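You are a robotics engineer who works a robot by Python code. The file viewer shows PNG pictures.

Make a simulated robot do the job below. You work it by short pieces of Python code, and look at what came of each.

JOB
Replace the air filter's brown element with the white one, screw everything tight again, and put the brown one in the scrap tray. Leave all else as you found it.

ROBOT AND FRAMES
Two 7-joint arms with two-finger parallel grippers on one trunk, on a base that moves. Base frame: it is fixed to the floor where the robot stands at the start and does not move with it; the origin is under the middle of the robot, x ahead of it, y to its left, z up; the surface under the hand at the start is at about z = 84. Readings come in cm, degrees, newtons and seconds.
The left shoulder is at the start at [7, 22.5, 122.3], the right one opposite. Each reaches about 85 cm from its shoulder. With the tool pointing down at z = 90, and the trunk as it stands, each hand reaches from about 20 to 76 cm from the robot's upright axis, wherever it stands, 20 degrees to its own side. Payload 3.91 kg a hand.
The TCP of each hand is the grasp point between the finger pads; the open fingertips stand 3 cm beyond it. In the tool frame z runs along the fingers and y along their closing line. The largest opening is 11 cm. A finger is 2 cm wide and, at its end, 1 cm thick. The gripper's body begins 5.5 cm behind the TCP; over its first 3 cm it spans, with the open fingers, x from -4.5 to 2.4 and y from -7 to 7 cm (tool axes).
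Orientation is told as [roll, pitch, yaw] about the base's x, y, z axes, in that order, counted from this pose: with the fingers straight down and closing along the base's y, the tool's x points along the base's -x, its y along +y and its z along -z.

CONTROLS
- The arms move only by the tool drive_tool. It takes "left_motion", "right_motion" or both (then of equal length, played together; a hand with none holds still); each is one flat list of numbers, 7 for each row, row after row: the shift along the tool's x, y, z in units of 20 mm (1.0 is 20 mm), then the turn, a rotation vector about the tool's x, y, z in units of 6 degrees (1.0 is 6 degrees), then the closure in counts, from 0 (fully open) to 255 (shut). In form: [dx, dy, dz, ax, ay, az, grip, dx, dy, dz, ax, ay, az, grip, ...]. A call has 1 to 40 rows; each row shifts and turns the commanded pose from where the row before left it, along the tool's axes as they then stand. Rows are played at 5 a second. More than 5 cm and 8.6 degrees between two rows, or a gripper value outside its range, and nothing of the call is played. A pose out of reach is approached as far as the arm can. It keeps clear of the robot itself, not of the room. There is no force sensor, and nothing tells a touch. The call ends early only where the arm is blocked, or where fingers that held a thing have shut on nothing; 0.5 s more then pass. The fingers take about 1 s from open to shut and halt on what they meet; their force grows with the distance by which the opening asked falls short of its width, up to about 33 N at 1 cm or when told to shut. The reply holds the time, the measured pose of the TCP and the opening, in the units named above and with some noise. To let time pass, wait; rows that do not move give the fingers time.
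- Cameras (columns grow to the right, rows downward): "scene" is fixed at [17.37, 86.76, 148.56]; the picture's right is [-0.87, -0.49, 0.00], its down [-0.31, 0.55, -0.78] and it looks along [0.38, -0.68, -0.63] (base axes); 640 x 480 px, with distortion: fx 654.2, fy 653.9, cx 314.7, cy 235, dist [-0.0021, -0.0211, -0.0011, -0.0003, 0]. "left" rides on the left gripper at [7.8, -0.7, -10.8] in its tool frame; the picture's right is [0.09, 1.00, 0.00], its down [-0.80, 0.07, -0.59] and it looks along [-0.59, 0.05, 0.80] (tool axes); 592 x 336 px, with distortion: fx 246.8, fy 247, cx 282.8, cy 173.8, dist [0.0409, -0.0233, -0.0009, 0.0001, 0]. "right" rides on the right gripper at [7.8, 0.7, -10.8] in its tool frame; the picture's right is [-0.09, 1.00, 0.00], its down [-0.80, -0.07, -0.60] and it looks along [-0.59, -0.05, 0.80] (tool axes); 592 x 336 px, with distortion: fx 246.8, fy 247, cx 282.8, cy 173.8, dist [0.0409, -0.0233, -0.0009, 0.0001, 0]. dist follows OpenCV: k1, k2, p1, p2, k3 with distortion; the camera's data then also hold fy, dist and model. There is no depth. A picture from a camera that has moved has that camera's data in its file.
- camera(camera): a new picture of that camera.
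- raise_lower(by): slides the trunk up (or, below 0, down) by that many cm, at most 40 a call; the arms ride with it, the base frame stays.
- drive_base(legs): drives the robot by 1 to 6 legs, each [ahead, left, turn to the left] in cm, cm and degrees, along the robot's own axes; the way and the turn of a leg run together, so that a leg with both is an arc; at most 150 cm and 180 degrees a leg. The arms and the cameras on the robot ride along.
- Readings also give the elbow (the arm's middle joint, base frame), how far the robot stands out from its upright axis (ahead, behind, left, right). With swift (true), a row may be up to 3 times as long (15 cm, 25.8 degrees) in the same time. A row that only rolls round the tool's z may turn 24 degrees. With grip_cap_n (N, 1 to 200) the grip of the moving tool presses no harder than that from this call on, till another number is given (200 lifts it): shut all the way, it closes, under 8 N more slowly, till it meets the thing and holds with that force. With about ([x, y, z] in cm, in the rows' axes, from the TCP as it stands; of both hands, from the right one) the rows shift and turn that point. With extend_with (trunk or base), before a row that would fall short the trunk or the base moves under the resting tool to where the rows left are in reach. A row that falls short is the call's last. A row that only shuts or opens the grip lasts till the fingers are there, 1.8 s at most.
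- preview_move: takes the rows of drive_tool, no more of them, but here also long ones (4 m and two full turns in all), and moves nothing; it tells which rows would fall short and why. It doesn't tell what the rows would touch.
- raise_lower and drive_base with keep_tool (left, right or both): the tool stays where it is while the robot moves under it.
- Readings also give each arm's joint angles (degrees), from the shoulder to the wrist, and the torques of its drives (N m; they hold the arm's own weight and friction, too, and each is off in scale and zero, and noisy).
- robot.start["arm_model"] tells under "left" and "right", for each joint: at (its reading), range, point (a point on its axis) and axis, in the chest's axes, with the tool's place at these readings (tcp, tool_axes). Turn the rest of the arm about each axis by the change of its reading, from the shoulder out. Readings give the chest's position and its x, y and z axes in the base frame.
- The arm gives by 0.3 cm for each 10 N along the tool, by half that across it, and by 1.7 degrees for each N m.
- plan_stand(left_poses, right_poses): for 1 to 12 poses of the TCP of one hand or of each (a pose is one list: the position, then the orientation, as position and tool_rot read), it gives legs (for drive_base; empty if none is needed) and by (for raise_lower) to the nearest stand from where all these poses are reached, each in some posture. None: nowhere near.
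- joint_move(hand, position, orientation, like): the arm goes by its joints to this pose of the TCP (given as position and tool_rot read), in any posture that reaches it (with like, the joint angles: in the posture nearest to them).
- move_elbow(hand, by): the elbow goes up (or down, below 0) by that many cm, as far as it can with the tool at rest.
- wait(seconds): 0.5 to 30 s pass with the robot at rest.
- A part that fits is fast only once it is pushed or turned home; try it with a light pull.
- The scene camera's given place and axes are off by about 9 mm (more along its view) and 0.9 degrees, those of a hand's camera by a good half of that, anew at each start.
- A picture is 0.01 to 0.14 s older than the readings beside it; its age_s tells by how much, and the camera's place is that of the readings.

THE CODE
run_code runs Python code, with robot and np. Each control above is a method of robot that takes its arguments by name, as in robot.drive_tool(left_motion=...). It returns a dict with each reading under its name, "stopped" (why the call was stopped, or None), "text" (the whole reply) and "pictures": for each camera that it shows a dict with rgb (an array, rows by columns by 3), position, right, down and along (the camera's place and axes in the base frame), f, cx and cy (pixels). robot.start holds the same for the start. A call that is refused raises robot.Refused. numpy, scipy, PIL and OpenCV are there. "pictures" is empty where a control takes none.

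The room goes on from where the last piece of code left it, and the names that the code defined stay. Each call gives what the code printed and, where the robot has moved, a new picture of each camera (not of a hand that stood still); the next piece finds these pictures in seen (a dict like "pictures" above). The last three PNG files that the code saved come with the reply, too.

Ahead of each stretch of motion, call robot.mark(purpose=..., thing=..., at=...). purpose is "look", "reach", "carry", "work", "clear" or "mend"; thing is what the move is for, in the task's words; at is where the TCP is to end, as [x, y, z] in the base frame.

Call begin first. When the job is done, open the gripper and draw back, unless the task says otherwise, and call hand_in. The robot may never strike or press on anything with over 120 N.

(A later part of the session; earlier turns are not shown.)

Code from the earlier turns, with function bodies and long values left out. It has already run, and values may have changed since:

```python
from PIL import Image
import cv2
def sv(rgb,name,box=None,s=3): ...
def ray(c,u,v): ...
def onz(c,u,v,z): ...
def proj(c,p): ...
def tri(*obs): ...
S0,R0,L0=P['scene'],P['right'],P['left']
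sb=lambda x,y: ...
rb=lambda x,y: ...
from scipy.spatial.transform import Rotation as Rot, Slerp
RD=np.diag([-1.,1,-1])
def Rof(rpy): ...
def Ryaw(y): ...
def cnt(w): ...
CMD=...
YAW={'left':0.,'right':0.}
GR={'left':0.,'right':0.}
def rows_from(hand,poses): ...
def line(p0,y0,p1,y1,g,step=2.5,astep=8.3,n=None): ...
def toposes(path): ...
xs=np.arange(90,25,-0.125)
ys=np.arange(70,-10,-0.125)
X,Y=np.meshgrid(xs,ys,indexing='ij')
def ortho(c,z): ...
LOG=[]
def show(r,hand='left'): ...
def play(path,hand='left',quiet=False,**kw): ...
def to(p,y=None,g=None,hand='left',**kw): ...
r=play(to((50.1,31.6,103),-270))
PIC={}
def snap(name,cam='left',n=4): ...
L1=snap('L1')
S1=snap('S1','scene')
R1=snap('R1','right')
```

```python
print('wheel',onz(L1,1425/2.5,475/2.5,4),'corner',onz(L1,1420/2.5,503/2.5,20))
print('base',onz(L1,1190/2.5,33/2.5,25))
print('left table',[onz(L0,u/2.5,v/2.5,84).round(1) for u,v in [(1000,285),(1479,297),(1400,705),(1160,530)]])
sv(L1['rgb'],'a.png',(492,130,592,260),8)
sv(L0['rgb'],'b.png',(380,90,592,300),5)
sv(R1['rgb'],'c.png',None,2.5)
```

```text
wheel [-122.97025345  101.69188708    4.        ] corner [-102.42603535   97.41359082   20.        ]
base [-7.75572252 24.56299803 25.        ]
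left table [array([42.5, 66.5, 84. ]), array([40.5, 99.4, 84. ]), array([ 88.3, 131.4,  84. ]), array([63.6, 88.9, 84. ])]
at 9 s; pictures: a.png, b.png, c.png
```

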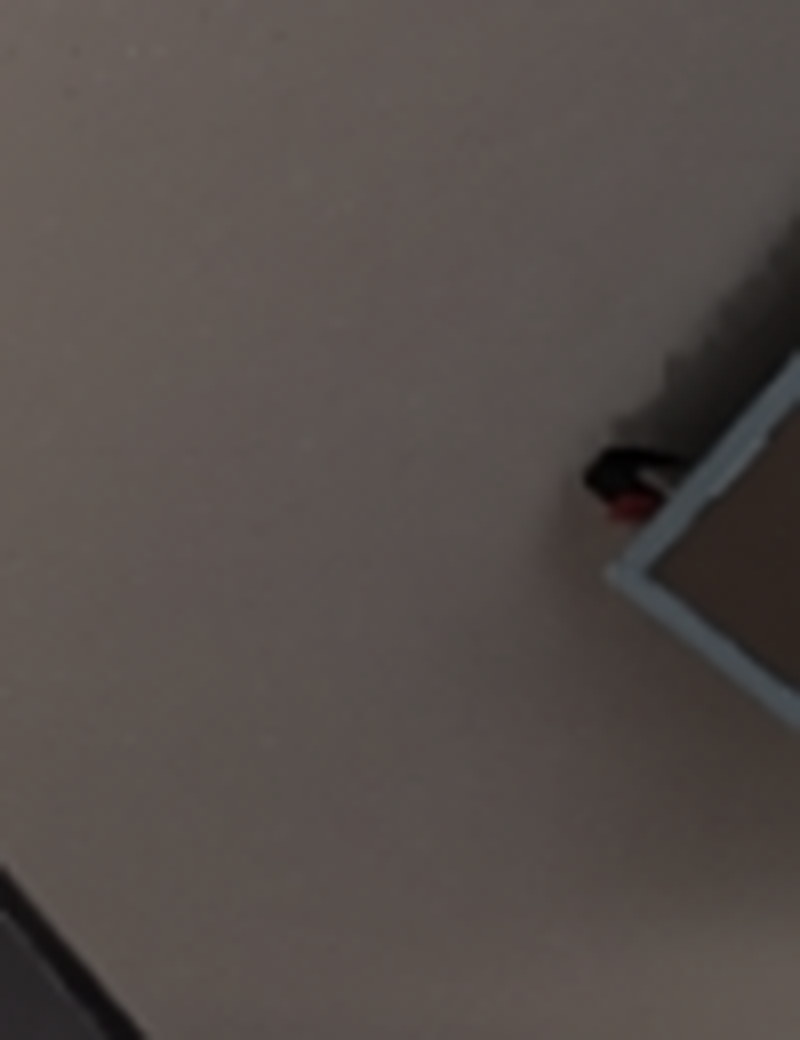

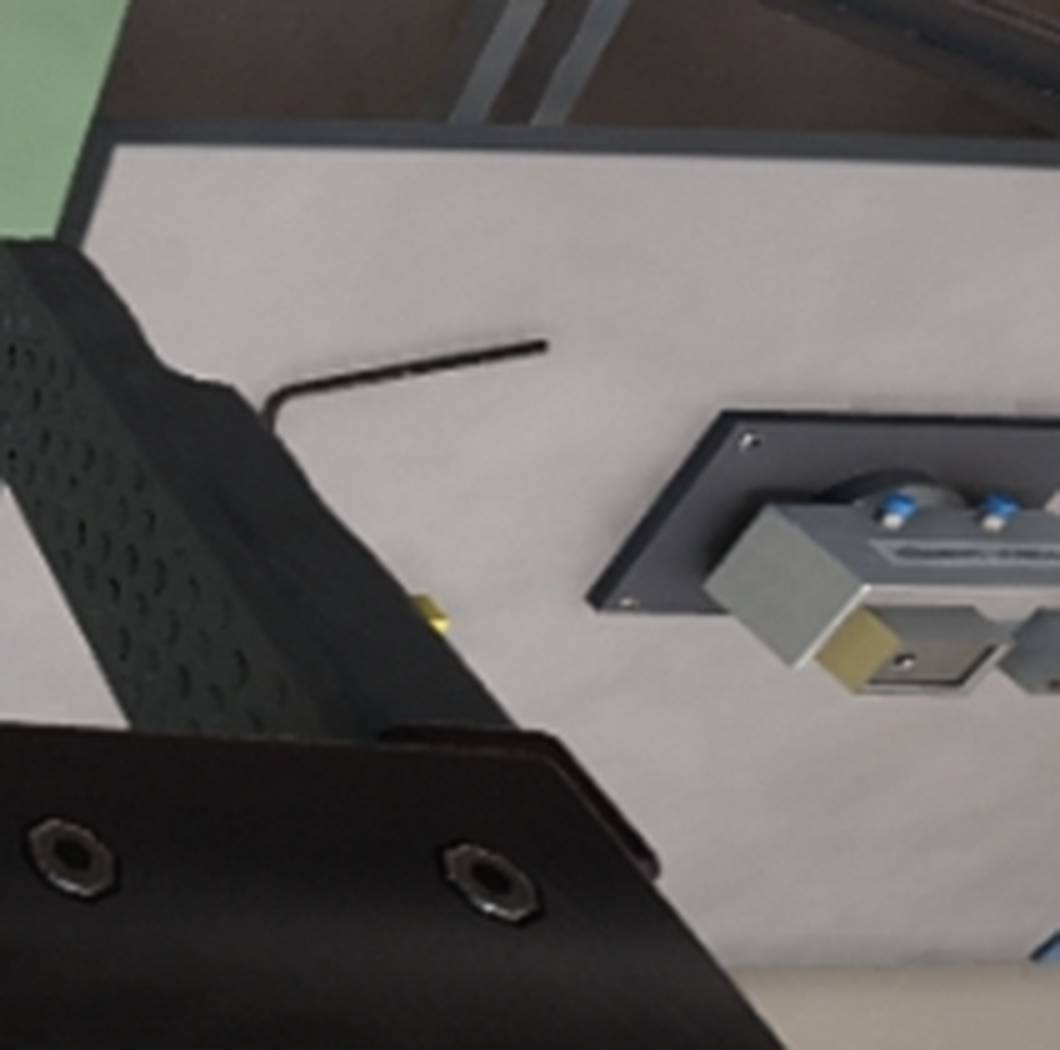

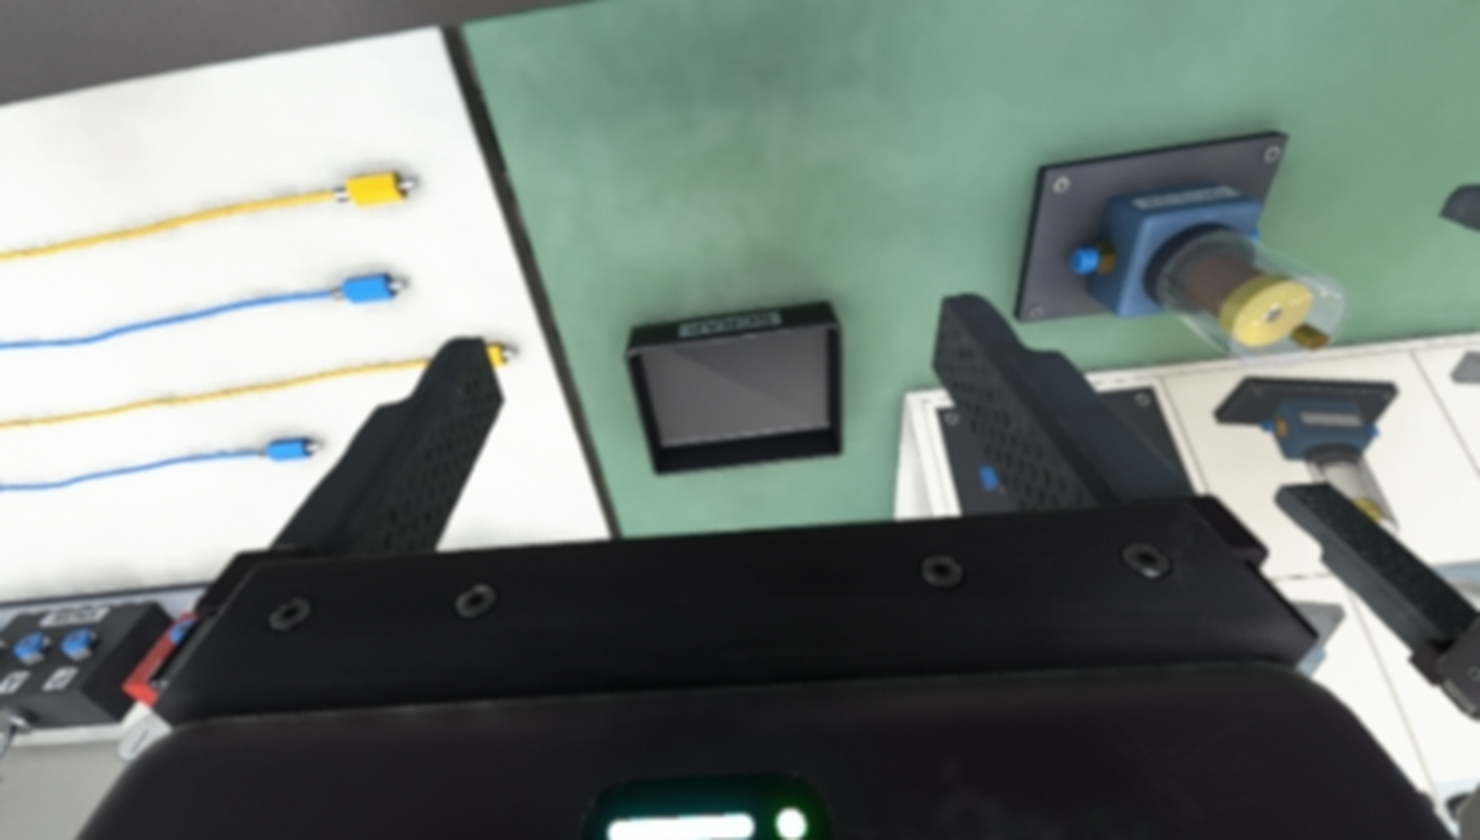

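```python
def grid(rgb,box,s,name=None,pts=None,step=10):
    im=Image.fromarray(np.asarray(rgb).astype(np.uint8)).crop(box)
    a=np.array(im.resize((im.width*s,im.height*s),Image.BICUBIC))
    for u in range((box[0]//step+1)*step,box[2],step):
        x=int((u-box[0]+.5)*s);cv2.line(a,(x,0),(x,8),(255,0,0),1);cv2.putText(a,str(u),(x-12,20),0,.4,(255,0,0),1)
    for v in range((box[1]//step+1)*step,box[3],step):
        y=int((v-box[1]+.5)*s);cv2.line(a,(0,y),(8,y),(255,0,0),1);cv2.putText(a,str(v),(10,y+4),0,.4,(255,0,0),1)
    if pts is not None:
        for u,v in np.atleast_2d(pts):
            cv2.circle(a,(int(round((u-box[0]+.5)*s-.5)),int(round((v-box[1]+.5)*s-.5))),1,(255,0,0),-1)
    if name: Image.fromarray(a).save(name)
    return a
def blob(c,u,v,r=5):
    g=np.asarray(c['rgb'],float).mean(2)
    for it in range(4):
        yy,xx=np.mgrid[int(v)-r-2:int(v)+r+3,int(u)-r-2:int(u)+r+3]
        m=(xx-u)**2+(yy-v)**2<=r*r; w=g[yy,xx]; bg=np.percentile(w[m],30)
        w=np.clip((w-bg-15)/40,0,1)*m
        u,v=(w*xx).sum()/w.sum(),(w*yy).sum()/w.sum()
    return round(u,2),round(v,2)
# camera mount (nominal) from data
def camR(c): 
    M=np.stack([c['right'],c['down'],c['along']],1);U,_,V=np.linalg.svd(M);return U@V
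Rt=Rof(LOG[2]['left_tool_rot']);pt=np.array(LOG[2]['left_position'])
print(Rt.T@(L1['position']-pt),'\n',Rt.T@camR(L1))
Rt0=Rof(robot.start['left_tool_rot']);pt0=np.array(robot.start['left_position'])
print(Rt0.T@(L0['position']-pt0),'\n',Rt0.T@camR(L0))
fp=[pt+Rt@np.array([x,y,z]) for y in(-5.515,5.515) for x in(-1,1) for z in np.arange(-3,3.01,.5)]
uv=proj(L1,fp)
g=(255*(L1['rgb']/255.)**.6).astype(np.uint8)
Image.fromarray(np.concatenate([grid(g,(110,110,200,230),8,pts=uv),grid(g,(360,120,450,240),8,pts=uv)],1)).save('a.png')
sc1=[blob(L1,u/2.5-.5,v/2.5-.5,r) for u,v,r in [(603,47,5),(798,53,5),(619,304,4),(772,309,4)]]
sc0=[blob(L0,u/2.5-.5,v/2.5-.5,4) for u,v in [(391,308),(552,313),(565,407)]]
print(sc1,sc0)
print([onz(L1,*s,85).round(2) for s in sc1],[onz(L0,*s,85).round(2) for s in sc0])
grid(L1['rgb'],(225,0,335,150),8,'b.png',sc1)
```

```text
[  7.84288438  -0.79341087 -11.01140153] 
 [[ 8.66079462e-02 -8.01492462e-01 -5.91700006e-01]
 [ 9.96242096e-01  6.91611181e-02  5.21385276e-02]
 [-8.66002858e-04 -5.93992065e-01  8.04470432e-01]]
[  7.82866312  -0.70729825 -10.68394885] 
 [[ 0.08830877 -0.80096947 -0.59215662]
 [ 0.99609264  0.07040699  0.05331337]
 [-0.00101041 -0.59455089  0.80405735]]
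code8:20: RuntimeWarning: invalid value encountered in scalar divide
  u,v=(w*xx).sum()/w.sum(),(w*yy).sum()/w.sum()
[(np.float64(240.71), np.float64(18.41)), (np.float64(318.86), np.float64(20.95)), (np.float64(247.53), np.float64(121.23)), (np.float64(308.53), np.float64(123.05))] [(np.float64(156.19), np.float64(122.83)), (np.float64(220.32), np.float64(124.65)), (np.float64(nan), np.float64(nan))]
[array([54.5 , 26.39, 85.  ]), array([46.78, 25.9 , 85.  ]), array([53.8 , 37.19, 85.  ]), array([46.13, 36.75, 85.  ])] [array([47.33, 25.86, 85.  ]), array([46.64, 36.51, 85.  ]), array([nan, nan, nan])]
at 9 s; pictures: a.png, b.png
```

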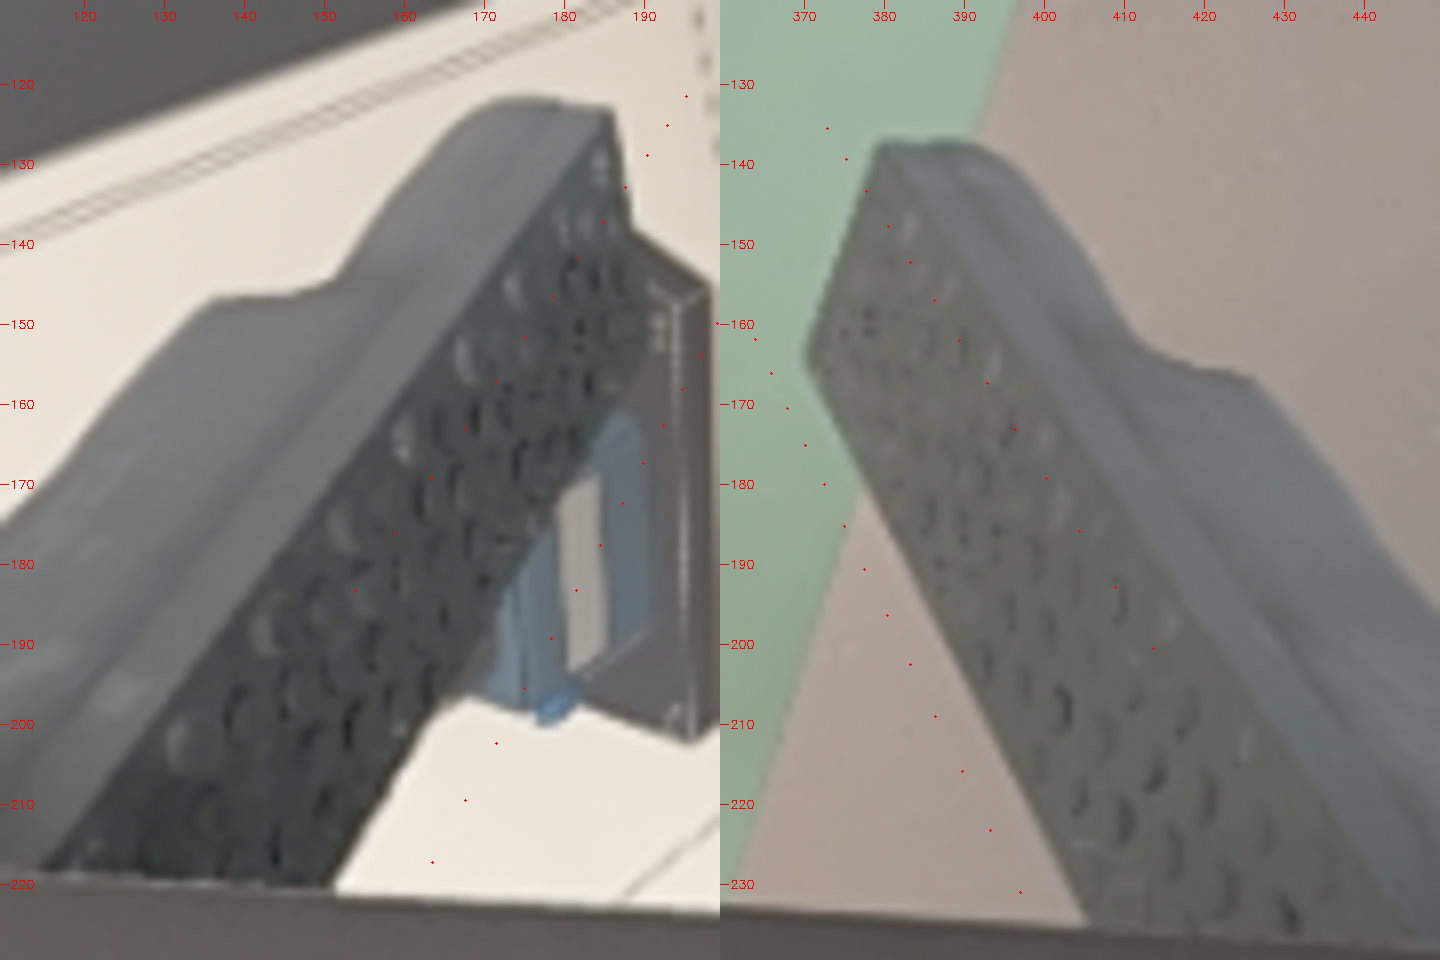

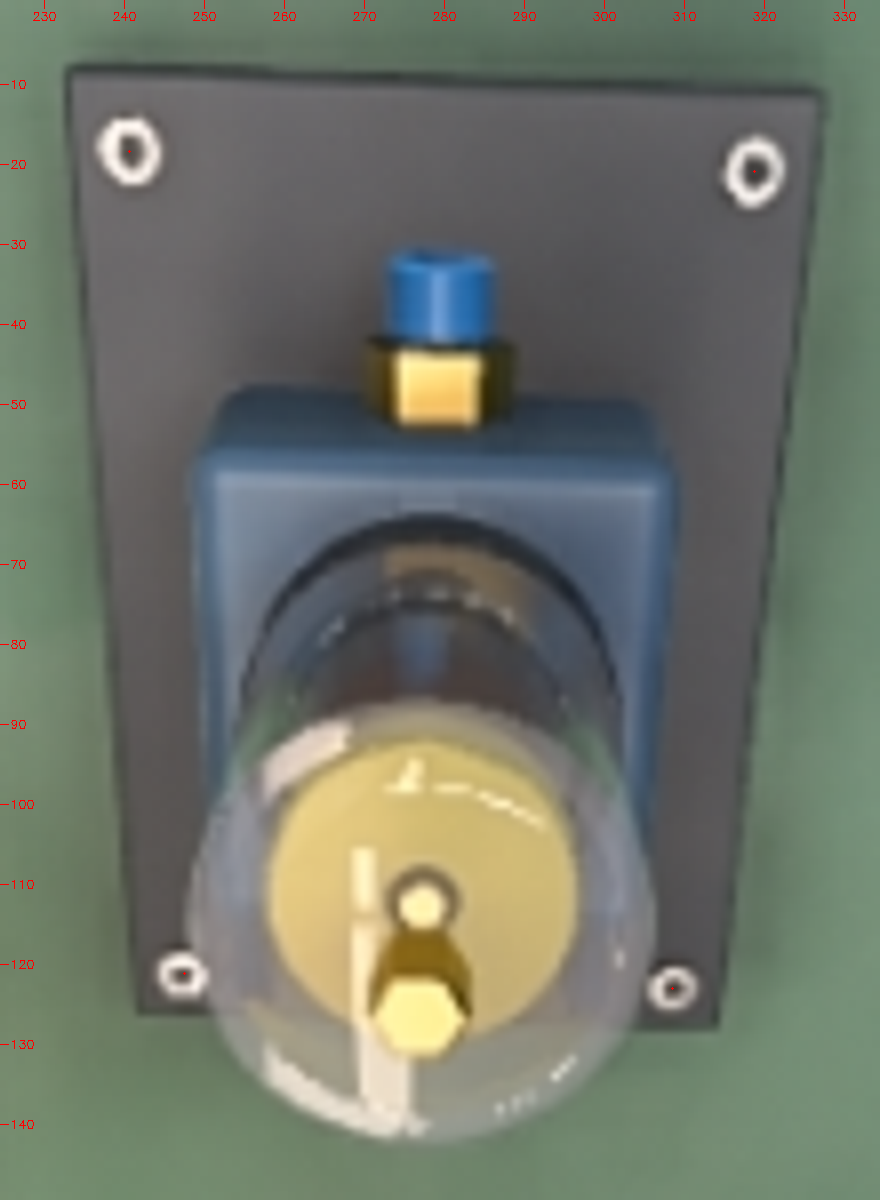

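```python
from scipy.optimize import least_squares
MP={'left':np.array([7.8,-0.7,-10.8]),'right':np.array([7.8,0.7,-10.8])}
def orth(M): U,_,V=np.linalg.svd(M);return U@V
MR={'left':orth(Rt.T@camR(L1)+Rt0.T@camR(L0)),'right':orth(Rof(robot.start['right_tool_rot']).T@camR(R0)+Rof(LOG[2]['right_tool_rot']).T@camR(R1))}
def toolpose(c,h='left'):
    R=camR(c)@MR[h].T; return np.array(c['position'])-R@MP[h],R
def corr(c,e):
    R=camR(c); R2=R@Rot.from_rotvec(np.radians(e[3:6])).as_matrix()
    d=dict(c); d.update(position=np.array(c['position'])+R@e[:3],right=R2[:,0],down=R2[:,1],along=R2[:,2]); return d
def lineres(c,a,b,uv):
    o,d=ray(c,*uv); n=np.cross(a-o,b-o); n/=np.linalg.norm(n); return float(n@d)*c['f']
gR=(255*(R1['rgb']/255.)**.6).astype(np.uint8)
Image.fromarray(np.concatenate([grid(gR,(120,120,210,240),8),grid(gR,(360,105,450,225),8)],1)).save('a.png')
grid(S1['rgb'],(245,222,355,355),8,'b.png')
scS=[None,blob(S1,*sb(675,706),4),blob(S1,*sb(167,886),4),blob(S1,*sb(469,1004),4)]
scR=[blob(R1,*rb(258,380),4),blob(R1,*rb(297,176),5),None,blob(R1,*rb(633,126),4)]
scL0=[None,sc0[0],blob(L0,225.5,162.3,3),sc0[1]]
print(scS,scR,scL0)
def fing_res(e,w=5.515,tip=3.0,hw=1.0):
    c=corr(L1,e);p,R=toolpose(L1);T=lambda x,y,z:p+R@np.array([x*hw,y*w,z]);r=[]
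    for (x,y),uv in [((1,-1),(185.9,122.9)),((1,1),(379.2,137.2)),((-1,1),(369.9,165))]:
        r+=list((proj(c,T(x,y,tip))-uv)/0.7)
    for (x,y),uv in [((1,-1),(114.5,218)),((-1,-1),(151.3,220.5)),((-1,-1),(163.5,198.5)),((-1,1),(405.5,234.5)),((1,1),(446,235))]:
        r.append(lineres(c,T(x,y,3),T(x,y,0),uv)/0.7)
    return r
s=least_squares(lambda e:np.r_[fing_res(e),e[:3]/[.4,.4,.7],e[3:]/.5],np.zeros(6));print(s.x.round(2),s.fun.round(1))
```

```text
[None, (np.float64(344.59), np.float64(284.52)), (np.float64(257.25), np.float64(317.39)), (np.float64(308.05), np.float64(337.7))] [(np.float64(415.44), np.float64(123.56)), (np.float64(424.02), np.float64(72.97)), None, (np.float64(508.48), np.float64(60.26))] [None, (np.float64(156.19), np.float64(122.83)), (np.float64(225.19), np.float64(162.31)), (np.float64(220.32), np.float64(124.65))]
[ 0.01 -0.15  1.09  0.26 -0.13  0.26] [-0.5 -0.8  0.6 -0.5 -0.6  0.6 -0.5  0.6  1.1 -0.9  0.3  0.  -0.4  1.6
  0.5 -0.3  0.5]
at 9 s; pictures: a.png, b.png
```

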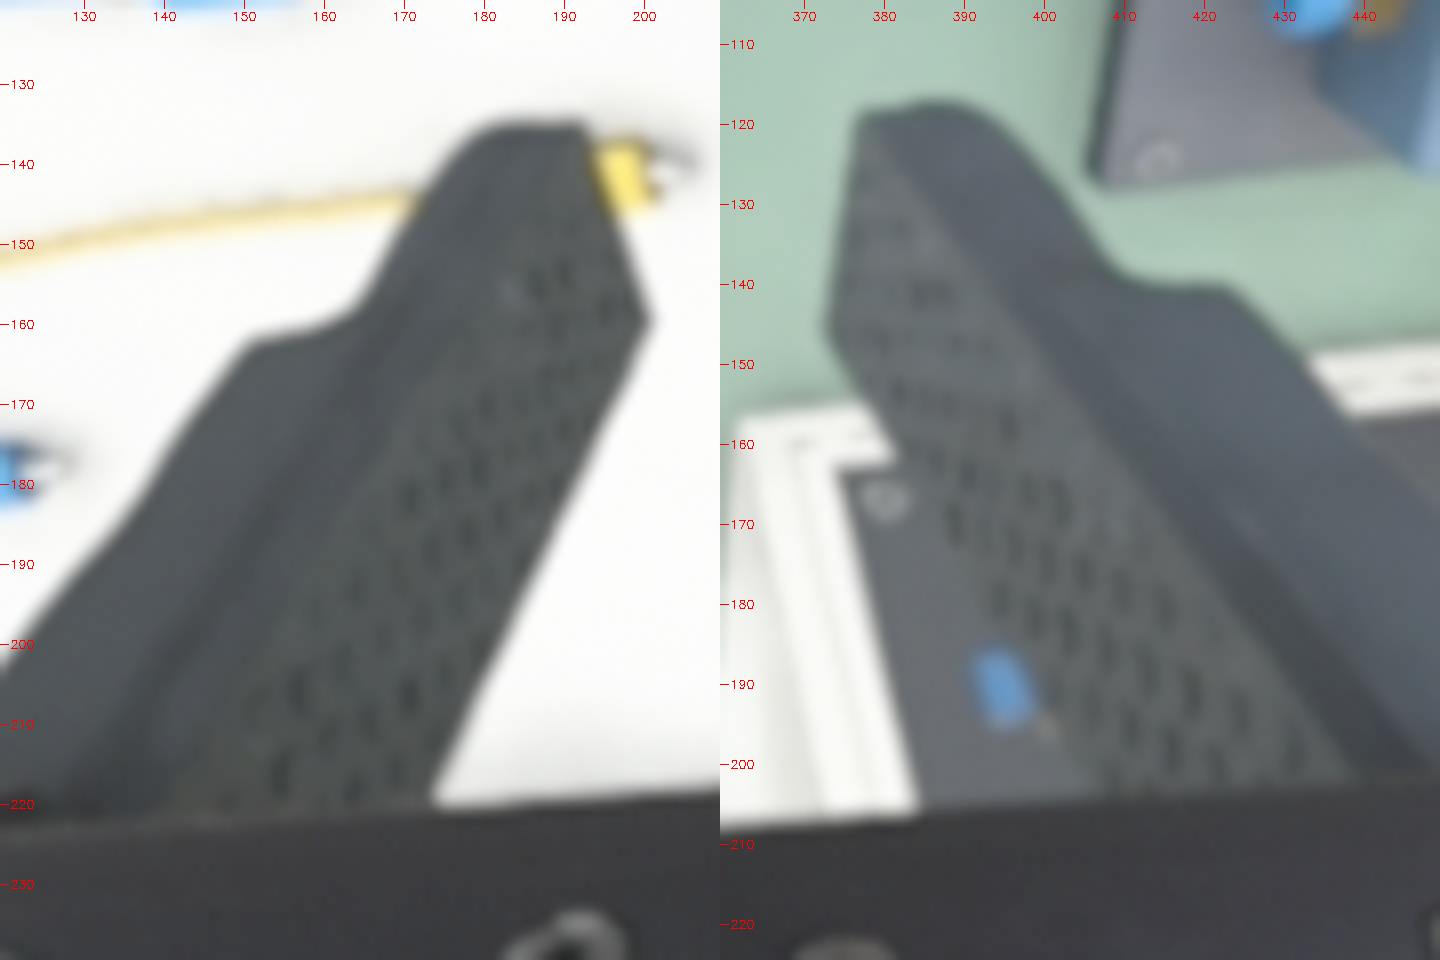

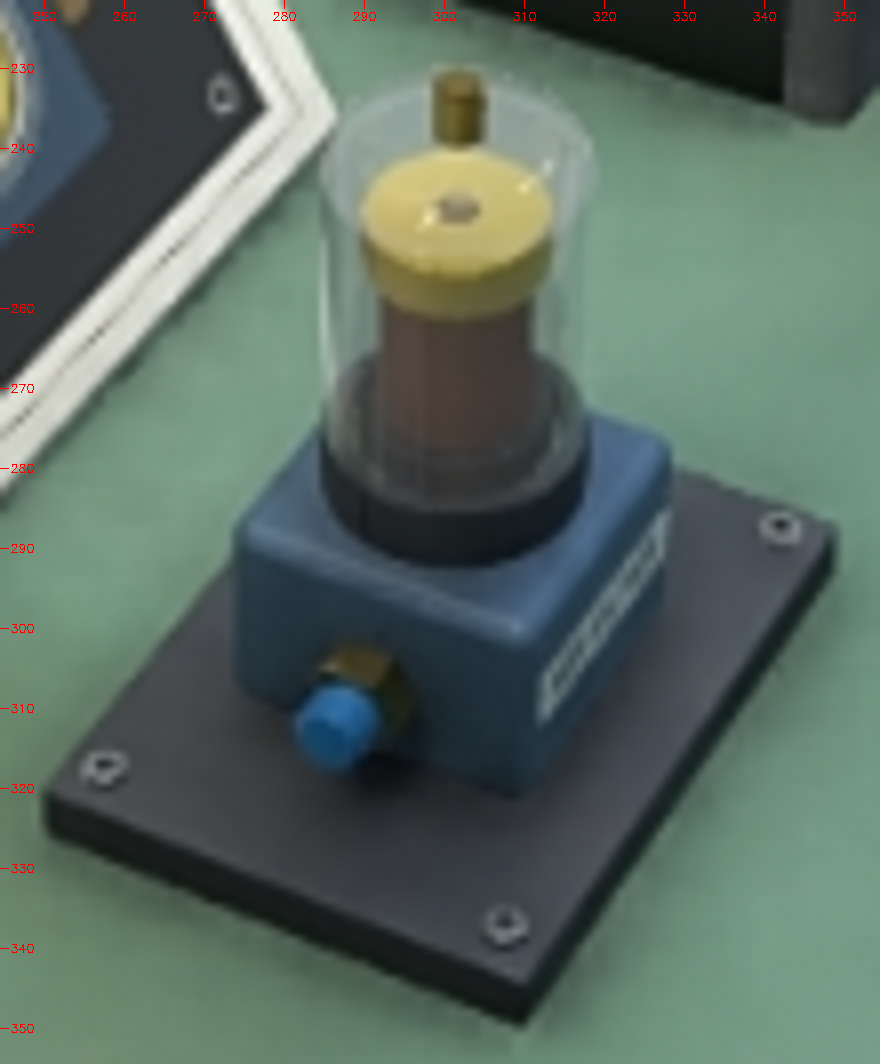

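```python
scS=[None,(342.1,287.2),(257.3,317.4),(307.7,337.0)]
scR=[(414.2,124.5),(423.8,73.4),None,(507.8,61.0)]
OBS=[('left',L1,dict(s0=sc1[0],s1=sc1[1],s2=sc1[2],s3=sc1[3],nut=(277.4,111.9),drain=(277.1,126.6)),.4),
     ('left',L0,dict(s1=scL0[1],s2=scL0[2],s3=scL0[3]),.4),
     ('scene',S1,dict(s1=scS[1],s2=scS[2],s3=scS[3],nut=(301.6,247.6),drain=(301.8,232.3)),.4),
     ('right',R1,dict(s0=scR[0],s1=scR[1],s3=scR[3],nut=rb(637,381),drain=rb(708,425)),.8)]
FING={'left':(L1,[((1,-1),(185.9,122.9)),((1,1),(379.2,137.2)),((-1,1),(369.9,165))],[((1,-1),(114.5,218)),((-1,-1),(151.3,220.5)),((-1,-1),(163.5,198.5)),((-1,1),(405.5,234.5)),((1,1),(446,235))]),
      'right':(R1,[((1,-1),(192.8,134.3)),((-1,-1),(201.5,159.6)),((1,1),(376.6,118.1)),((-1,1),(372.2,145.5))],[((-1,-1),(173,220)),((1,1),(440,201.5))])}
def fres(h,e,w,tip,hw):
    c0,pts,lns=FING[h];c=corr(c0,e);p,R=toolpose(c0,h);T=lambda x,y,z:p+R@np.array([x*hw,y*w,z]);r=[]
    for (x,y),uv in pts: r+=list((proj(c,T(x,y,tip))-uv)/0.7)
    for (x,y),uv in lns: r.append(lineres(c,T(x,y,3),T(x,y,0),uv)/0.7)
    return r
def fpts(f):
    x,y,z,th,a,b,zn,zd=f;Rz=Rot.from_euler('z',th,degrees=True).as_matrix();c=np.array([x,y,z])
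    d={k:c+Rz@np.array([i*a,j*b,0]) for k,(i,j) in dict(s0=(1,-1),s1=(-1,-1),s2=(1,1),s3=(-1,1)).items()}
    d['nut']=np.array([x,y,zn]);d['drain']=np.array([x,y,zd]);return d
def BA(verbose=True,sp=.05,sa=.1):
    n=len(OBS)
    def res(x):
        E=dict(left=x[0:6],right=x[6:12],scene=x[12:18]);f=x[18:26];fg=x[26:29];D=x[29:].reshape(n,6);F=fpts(f);r=[]
        for i,(h,c,o,s) in enumerate(OBS):
            cc=corr(c,E[h]+D[i])
            for k,uv in o.items(): r+=list((proj(cc,F[k])-uv)/s)
        for h in('left','right'): r+=fres(h,E[h],*fg); r+=list(E[h]/[.35,.35,.7,.4,.4,.4])
        r+=list(E['scene']/[.6,.6,1.2,.7,.7,.7]);r+=list((fg-[5.515,3,1])/[.1,.2,.05]);r+=list((D/[sp,sp,sp,sa,sa,sa]).ravel())
        return np.array(r)
    x0=np.r_[np.zeros(18),50.1,31.6,85,3,3.8,5.3,94.7,97.3,5.515,3,1,np.zeros(6*n)]
    s=least_squares(res,x0);sd=np.sqrt(np.diag(np.linalg.inv(s.jac.T@s.jac)));x=s.x
    if verbose:
        print('chi2',round(2*s.cost,1),'dof',len(s.fun)-len(x))
        for nme,a,b in[('left',0,6),('right',6,12),('scene',12,18),('filter',18,26),('finger',26,29)]: print(nme,x[a:b].round(2),'+-',sd[a:b].round(2))
    return dict(left=x[0:6],right=x[6:12],scene=x[12:18]),x[18:26],x[29:].reshape(n,6)
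np.set_printoptions(suppress=True,linewidth=160)
E,F,D=BA()
print(toolpose(L1)[0],toolpose(L0)[0],toolpose(R0,'right')[0],toolpose(R1,'right')[0])
def circ(x,y,z,r,n=40): t=np.linspace(0,2*np.pi,n,endpoint=False);return np.stack([x+r*np.cos(t),y+r*np.sin(t),np.full(n,z)],1)
Sc=corr(S1,E['scene']+D[2])
def zfront(c,v,r,xy=None,back=False):
    xy=F[:2] if xy is None else xy
    zs=np.arange(80,110,.02);f=(np.min if back else np.max);vs=np.array([f(proj(c,circ(*xy,z,r))[:,1]) for z in zs]);return round(zs[np.argmin(abs(vs-v))],2)
dist=np.dot(np.r_[F[:2],95]-Sc['position'],Sc['along']);k=dist/654.2
print('dia bowl',(319.2-284.4)*k*.99,'nut',(313.6-289.6)*k,'elem',(311-291.8)*k*1.02)
print('bowl bottom',zfront(Sc,292.2,2.1),'ring top',zfront(Sc,285.6,2.1),'bowl top',zfront(Sc,230.5,2.1,back=True),'nut bottom',zfront(Sc,261.3,1.5),'nut top',zfront(Sc,255.4,1.5),'elem bottom',zfront(Sc,277.6,1.2))
```

```text
chi2 19.8 dof 51
left [ 0.04 -0.1   0.81  0.21 -0.27  0.24] +- [0.05 0.11 0.19 0.15 0.15 0.15]
right [-0.2   0.26  0.03  0.12  0.18  0.41] +- [0.07 0.12 0.2  0.22 0.23 0.14]
scene [-0.34 -0.23  0.9  -0.01  0.14 -1.24] +- [0.41 0.45 0.55 0.31 0.29 0.25]
filter [50.34 31.6  85.25  3.16  3.72  5.23 94.88 97.41] +- [0.06 0.07 0.24 0.23 0.02 0.03 0.21 0.21]
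finger [5.62 2.98 0.97] +- [0.06 0.17 0.02]
[ 49.91169483  31.47439389 103.14850338] [ 35.354208    46.21006859 112.90671586] [ 43.78471063   7.58363611 109.03207599] [ 43.81497531   7.61381355 109.00575287]
dia bowl 4.356214434215054 nut 3.034632138080844 elem 2.476259824673967
bowl bottom 89.1 ring top 90.28 bowl top 96.0 nut bottom 93.9 nut top 94.88 elem bottom 90.84
at 9 s; pictures: none, as the robot has not moved
```

```python
def look(name,n=3):
    c=snap(name,'left',n);p,R=toolpose(c);r=LOG[-1]
    rpy=Rot.from_matrix(R@RD).as_euler('xyz',degrees=True)
    print('  ',name,'cmd',CMD['left'][0].round(2),round(YAW['left'],1),'cam-tcp',p.round(2),rpy.round(2),'read',r['left_position'],r['left_tool_rot'])
    return c
robot.mark(purpose='reach',thing='clear bowl of the air filter',at=[50.35,31.6,94.4])
r=play(to((50.52,31.68,100.5),-280,cnt(8),n=2)+line((50.52,31.68,100.5),-280,(50.52,31.68,94.4),-300,cnt(6.5),n=4))
print([l for l in r['text'].split('\n') if 'allow' in l])
L2=look('L2')
sv(L2['rgb'],'a.png',None,2.5)
```

```text
3 t 10.2 p [50.22, 31.8, 94.61] rot [0.4, -0.2, 60.0] w 6.45 q [-49.3, 141.3, 25.3, 99.2, -50.0, 24.6, -158.6] tau [15.17, 4.23, 6.33, -3.86, 0.08, -0.07, 0.01]  
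["left joints allow a turn about the tool's z of: [10.0, -340.0]"]
   L2 cmd [50.52 31.68 94.4 ] -300.0 cam-tcp [50.29 31.74 94.56] [ 0.17 -0.08 60.02] read [50.22, 31.8, 94.61] [0.4, -0.2, 60.0]
at 10 s; pictures: scene, left, a.png
```

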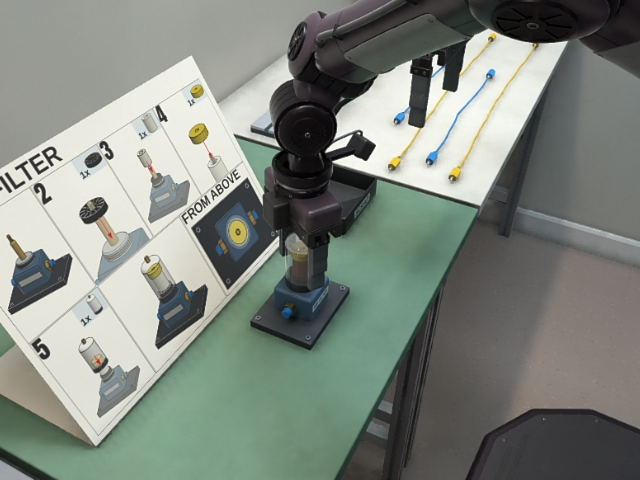

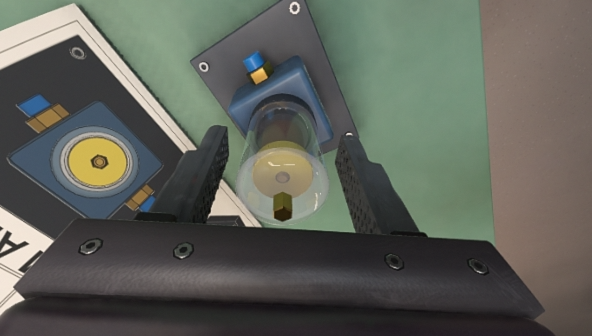

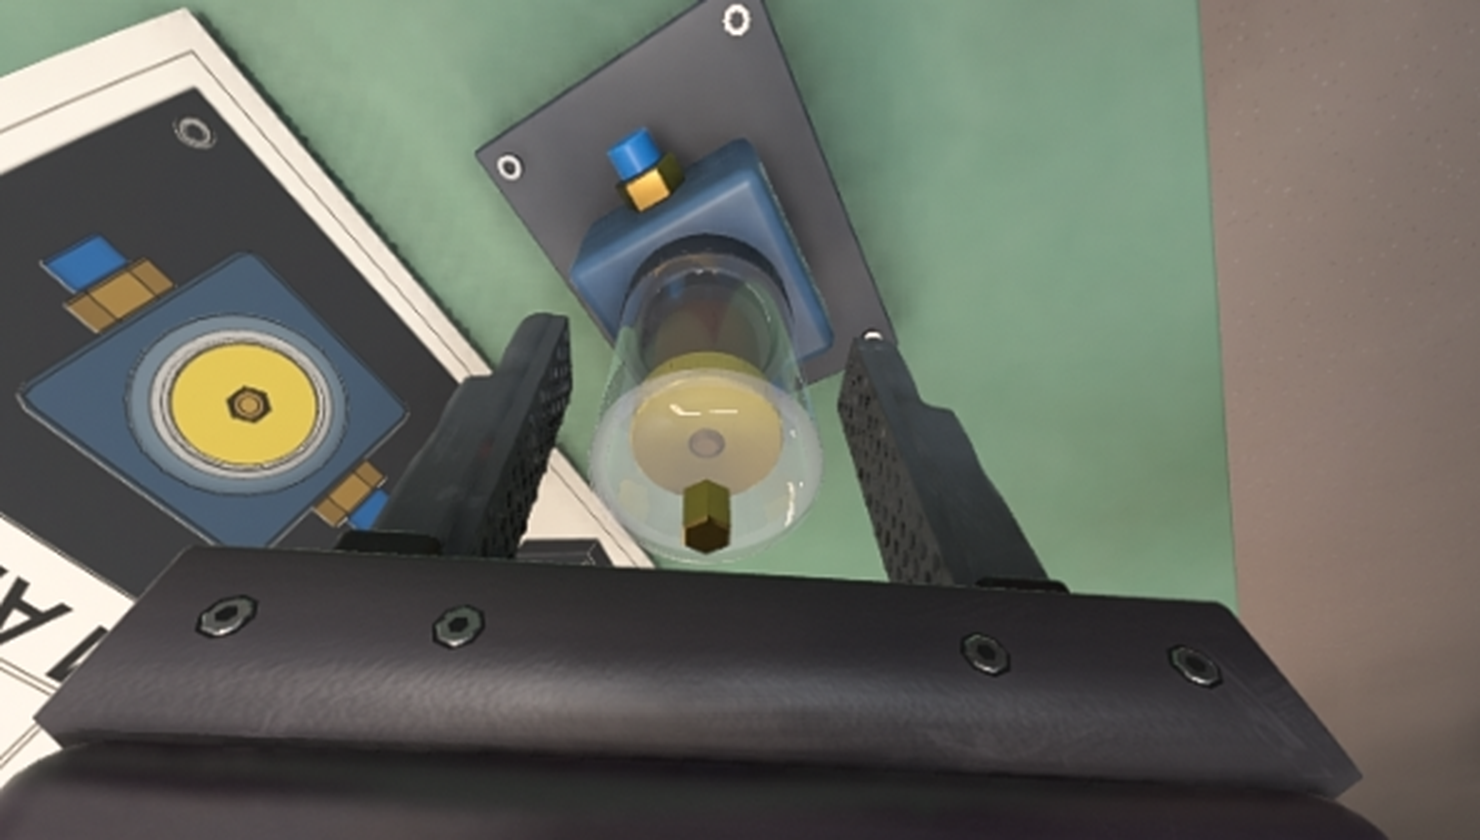

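```python
def addobs(c,keys,extra={},r=7,s=.4):
    cc=corr(c,E['left']);Fp=fpts(F);o={}
    for k in keys:
        uv=proj(cc,Fp[k]);o[k]=blob(c,*uv,r);print(k,uv.round(1),np.round(o[k],1))
    o.update(extra);OBS.append(('left',c,o,s));return o
o=addobs(L2,['s0'],dict(s1=(294.2,7.6),nut=(282.3,176.6),drain=(282.3,213.6)))
E,F,D=BA()
p,R=toolpose(L2);cc=corr(L2,E['left'])
grid(L2['rgb'],(220,80,345,230),8,'a.png',np.r_[proj(cc,[p+R@[0,0,p[2]-z] for z in (F[6],F[7])]),proj(cc,circ(*p[:2],96.1,2.15)),proj(cc,circ(*p[:2],89.1,2.15))])
grid(L2['rgb'],(190,0,320,90),8,'b.png',[o['s0'],o['s1']])
```

```text
s0 [202.8  66.6] [203.2  66.5]
chi2 20.6 dof 59
left [ 0.04 -0.1   0.83  0.2  -0.26  0.25] +- [0.04 0.11 0.19 0.14 0.14 0.14]
right [-0.21  0.26  0.05  0.13  0.24  0.4 ] +- [0.06 0.12 0.19 0.21 0.22 0.14]
scene [-0.34 -0.22  0.95 -0.    0.16 -1.23] +- [0.4  0.44 0.54 0.31 0.29 0.25]
filter [50.31 31.61 85.27  3.14  3.72  5.22 94.9  97.42] +- [0.05 0.06 0.23 0.21 0.02 0.03 0.2  0.2 ]
finger [5.61 2.97 0.97] +- [0.05 0.17 0.02]
at 10 s; pictures: a.png, b.png
```

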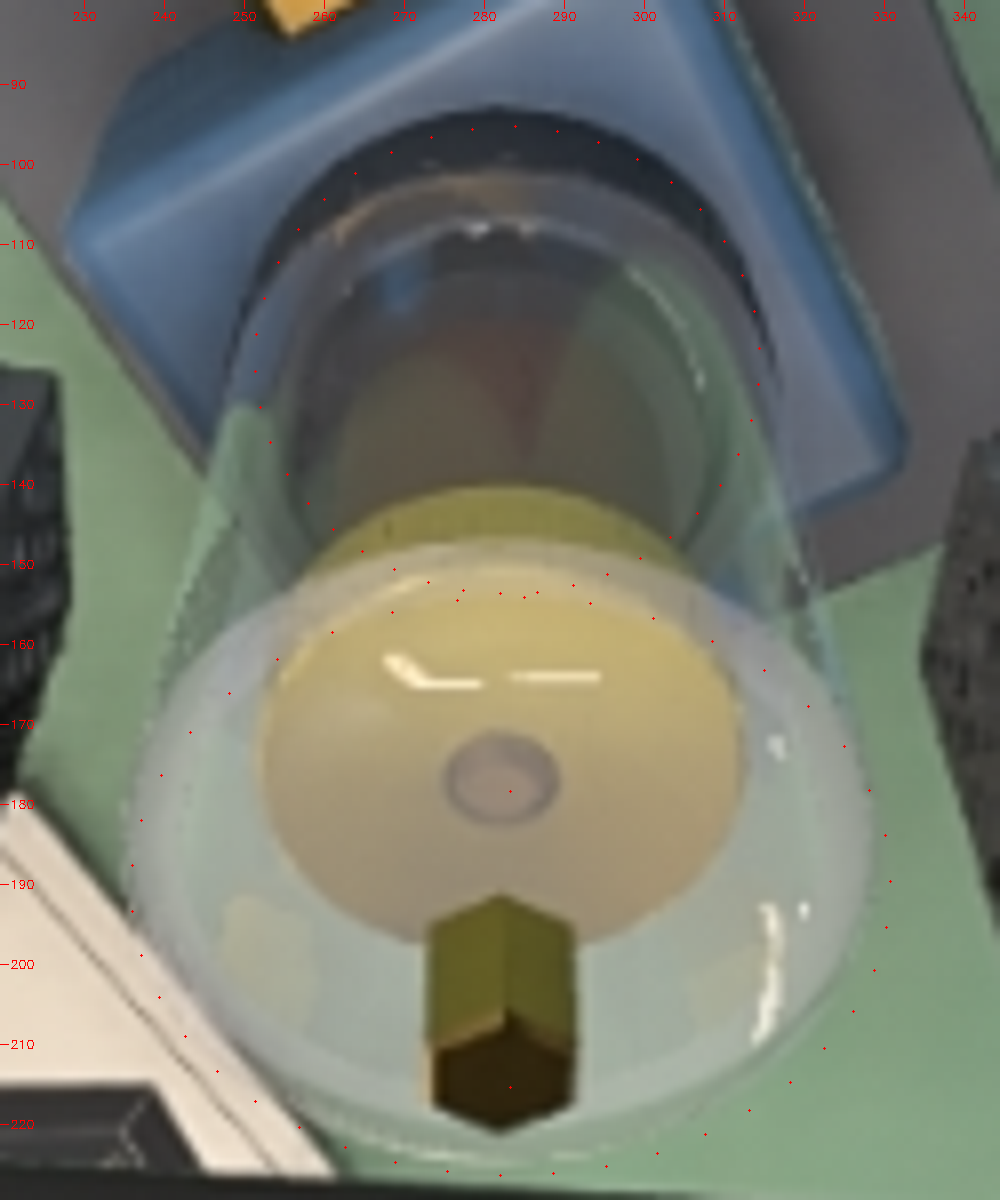

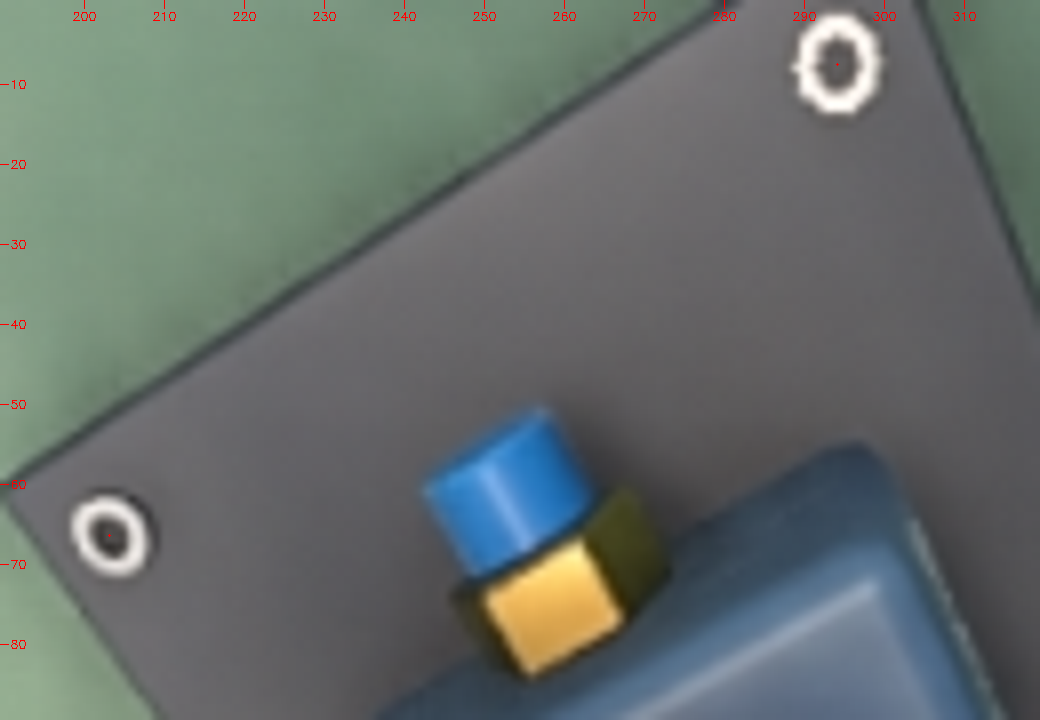

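```python
def roll(y,g=None,astep=23.5):
    return to(CMD['left'][0],y,g,astep=astep)
def grip(g): return [(CMD['left'][0].copy(),YAW['left'],g)]
robot.mark(purpose='work',thing='clear bowl: unscrew',at=[50.3,31.6,94.6])
pc=np.array([50.55,31.58,94.4])
r=play([(pc,-300,cnt(5.2)),(pc,-300,255)])
L3=look('L3')
r=play(roll(-296))
r=play(roll(-180,astep=20))
L4=look('L4')
Image.fromarray(np.concatenate([grid(c['rgb'],(220,80,345,230),6) for c in (L3,L4)],1)).save('a.png')
```

```text
4 t 11.9 p [50.23, 31.64, 94.52] rot [0.3, -0.3, 60.2] w 4.24 q [-50.0, 140.8, 26.7, 99.1, -51.2, 23.9, -158.7] tau [15.22, 4.73, 7.9, -4.37, 1.1, -0.18, -0.05]  
   L3 cmd [50.55 31.58 94.4 ] -300 cam-tcp [50.28 31.62 94.52] [ 0.19 -0.37 60.19] read [50.23, 31.64, 94.52] [0.3, -0.3, 60.2]
5 t 12.3 p [50.23, 31.64, 94.52] rot [0.1, -0.3, 63.2] w 4.24 q [-50.2, 140.6, 27.1, 99.0, -51.6, 23.7, -155.8] tau [14.71, 4.48, 8.45, -4.8, 0.78, -0.15, 0.3]  
6 t 14.0 p [50.15, 31.63, 94.68] rot [0.1, -0.4, 180.0] w 4.24 q [-58.2, 132.8, 41.8, 96.6, -64.2, 18.2, -45.4] tau [14.82, 4.32, 9.16, -2.95, 0.9, -0.09, 0.06]  
   L4 cmd [50.55 31.58 94.4 ] -180.0 cam-tcp [50.19 31.56 94.61] [  0.1   -0.26 179.88] read [50.15, 31.63, 94.68] [0.1, -0.4, 180.0]
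at 14 s; pictures: scene, left, a.png
```

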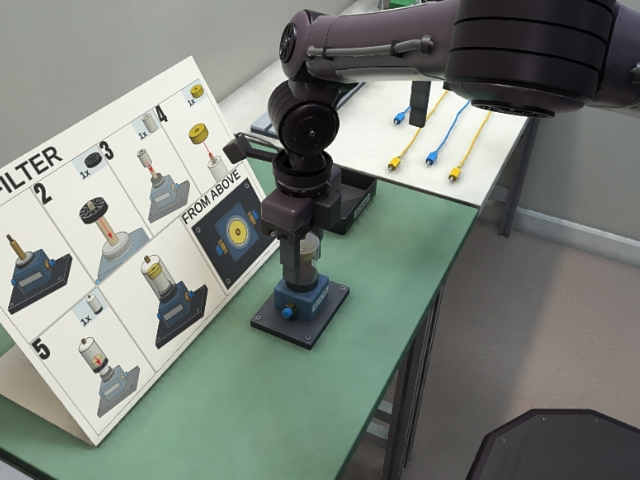

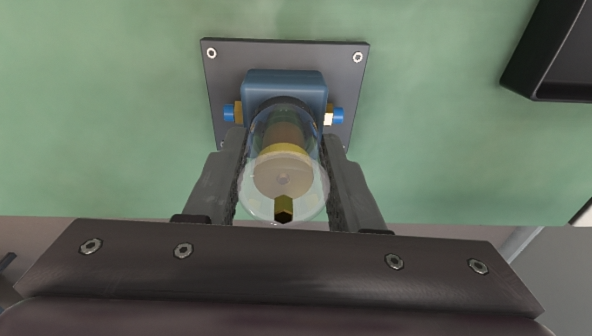

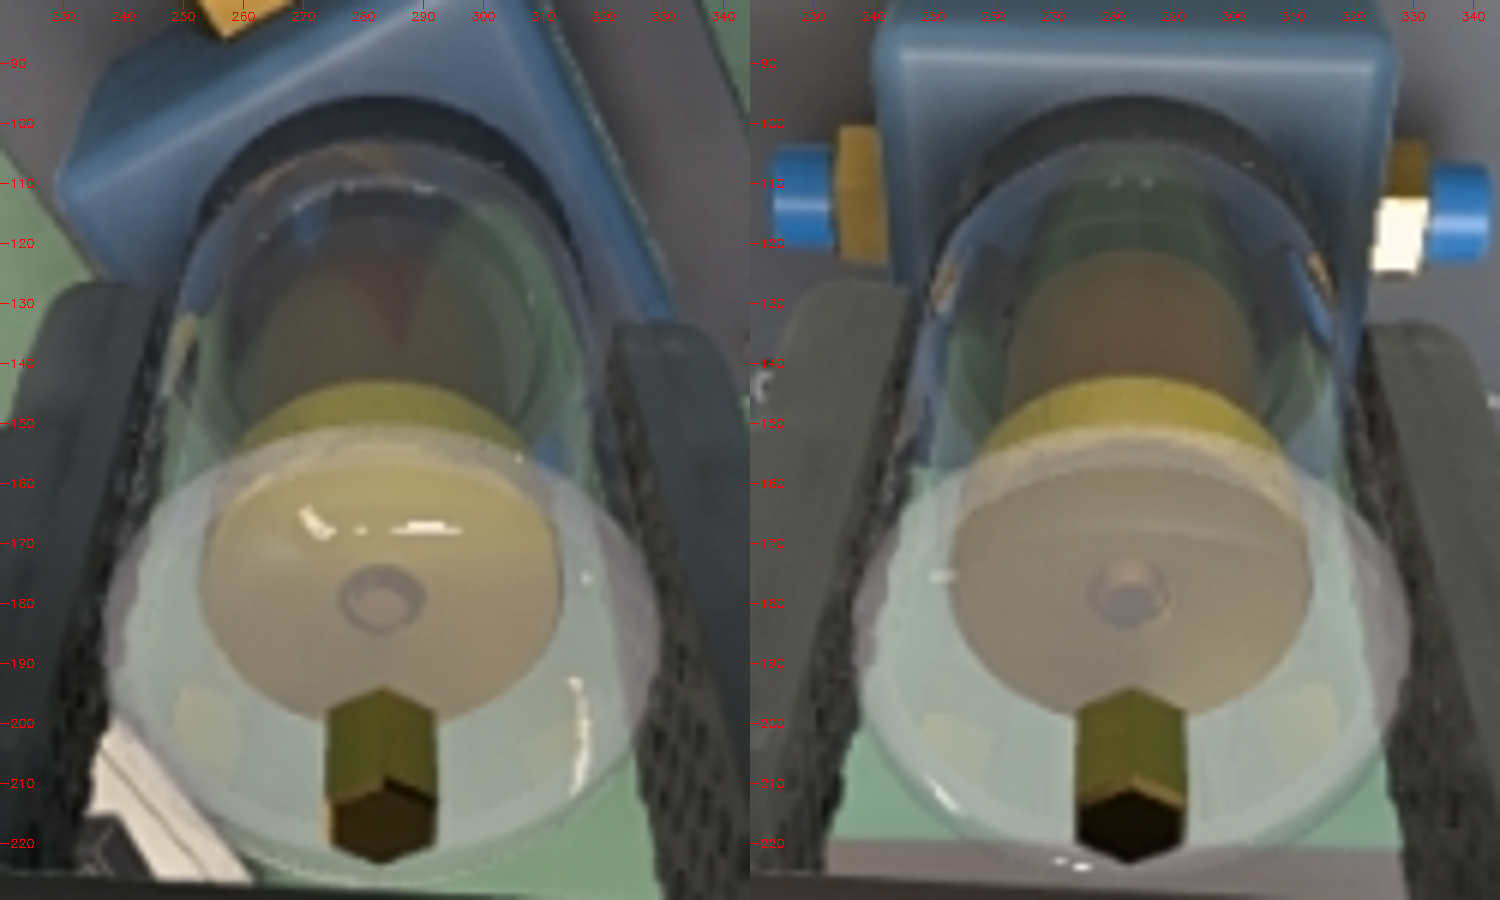

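```python
pc=np.array([50.48,31.58,94.62])
path=[(pc,-172,255)]+line(pc,-172,pc,12,255,astep=23.5)+[(pc+[0,0,.15],19,255),(pc+[0,0,.35],25,255)]
r=play(path)
L5=look('L5');S5=snap('S5','scene')
print([l for l in r['text'].split('\n') if 'allow' in l])
Image.fromarray(np.concatenate([grid(c['rgb'],(220,80,345,230),6) for c in (L3,L5)],1)).save('a.png')
Image.fromarray(np.concatenate([grid(c['rgb'],(260,215,345,320),8) for c in (S1,S5)],1)).save('b.png')
```

```text
7 t 16.5 p [50.29, 31.65, 94.79] rot [0.2, -0.2, 24.9] w 4.24 q [-60.0, 131.2, 45.5, 96.9, -66.9, 16.1, 158.7] tau [17.1, 5.57, 11.38, -3.11, 0.44, 0.35, 0.0]  
   L5 cmd [50.48 31.58 94.97] 25 cam-tcp [50.35 31.6  94.76] [ 0.04 -0.13 24.84] read [50.29, 31.65, 94.79] [0.2, -0.2, 24.9]
["left joints allow a turn about the tool's z of: [340.0, -10.0]"]
at 17 s; pictures: scene, left, a.png, b.png
```

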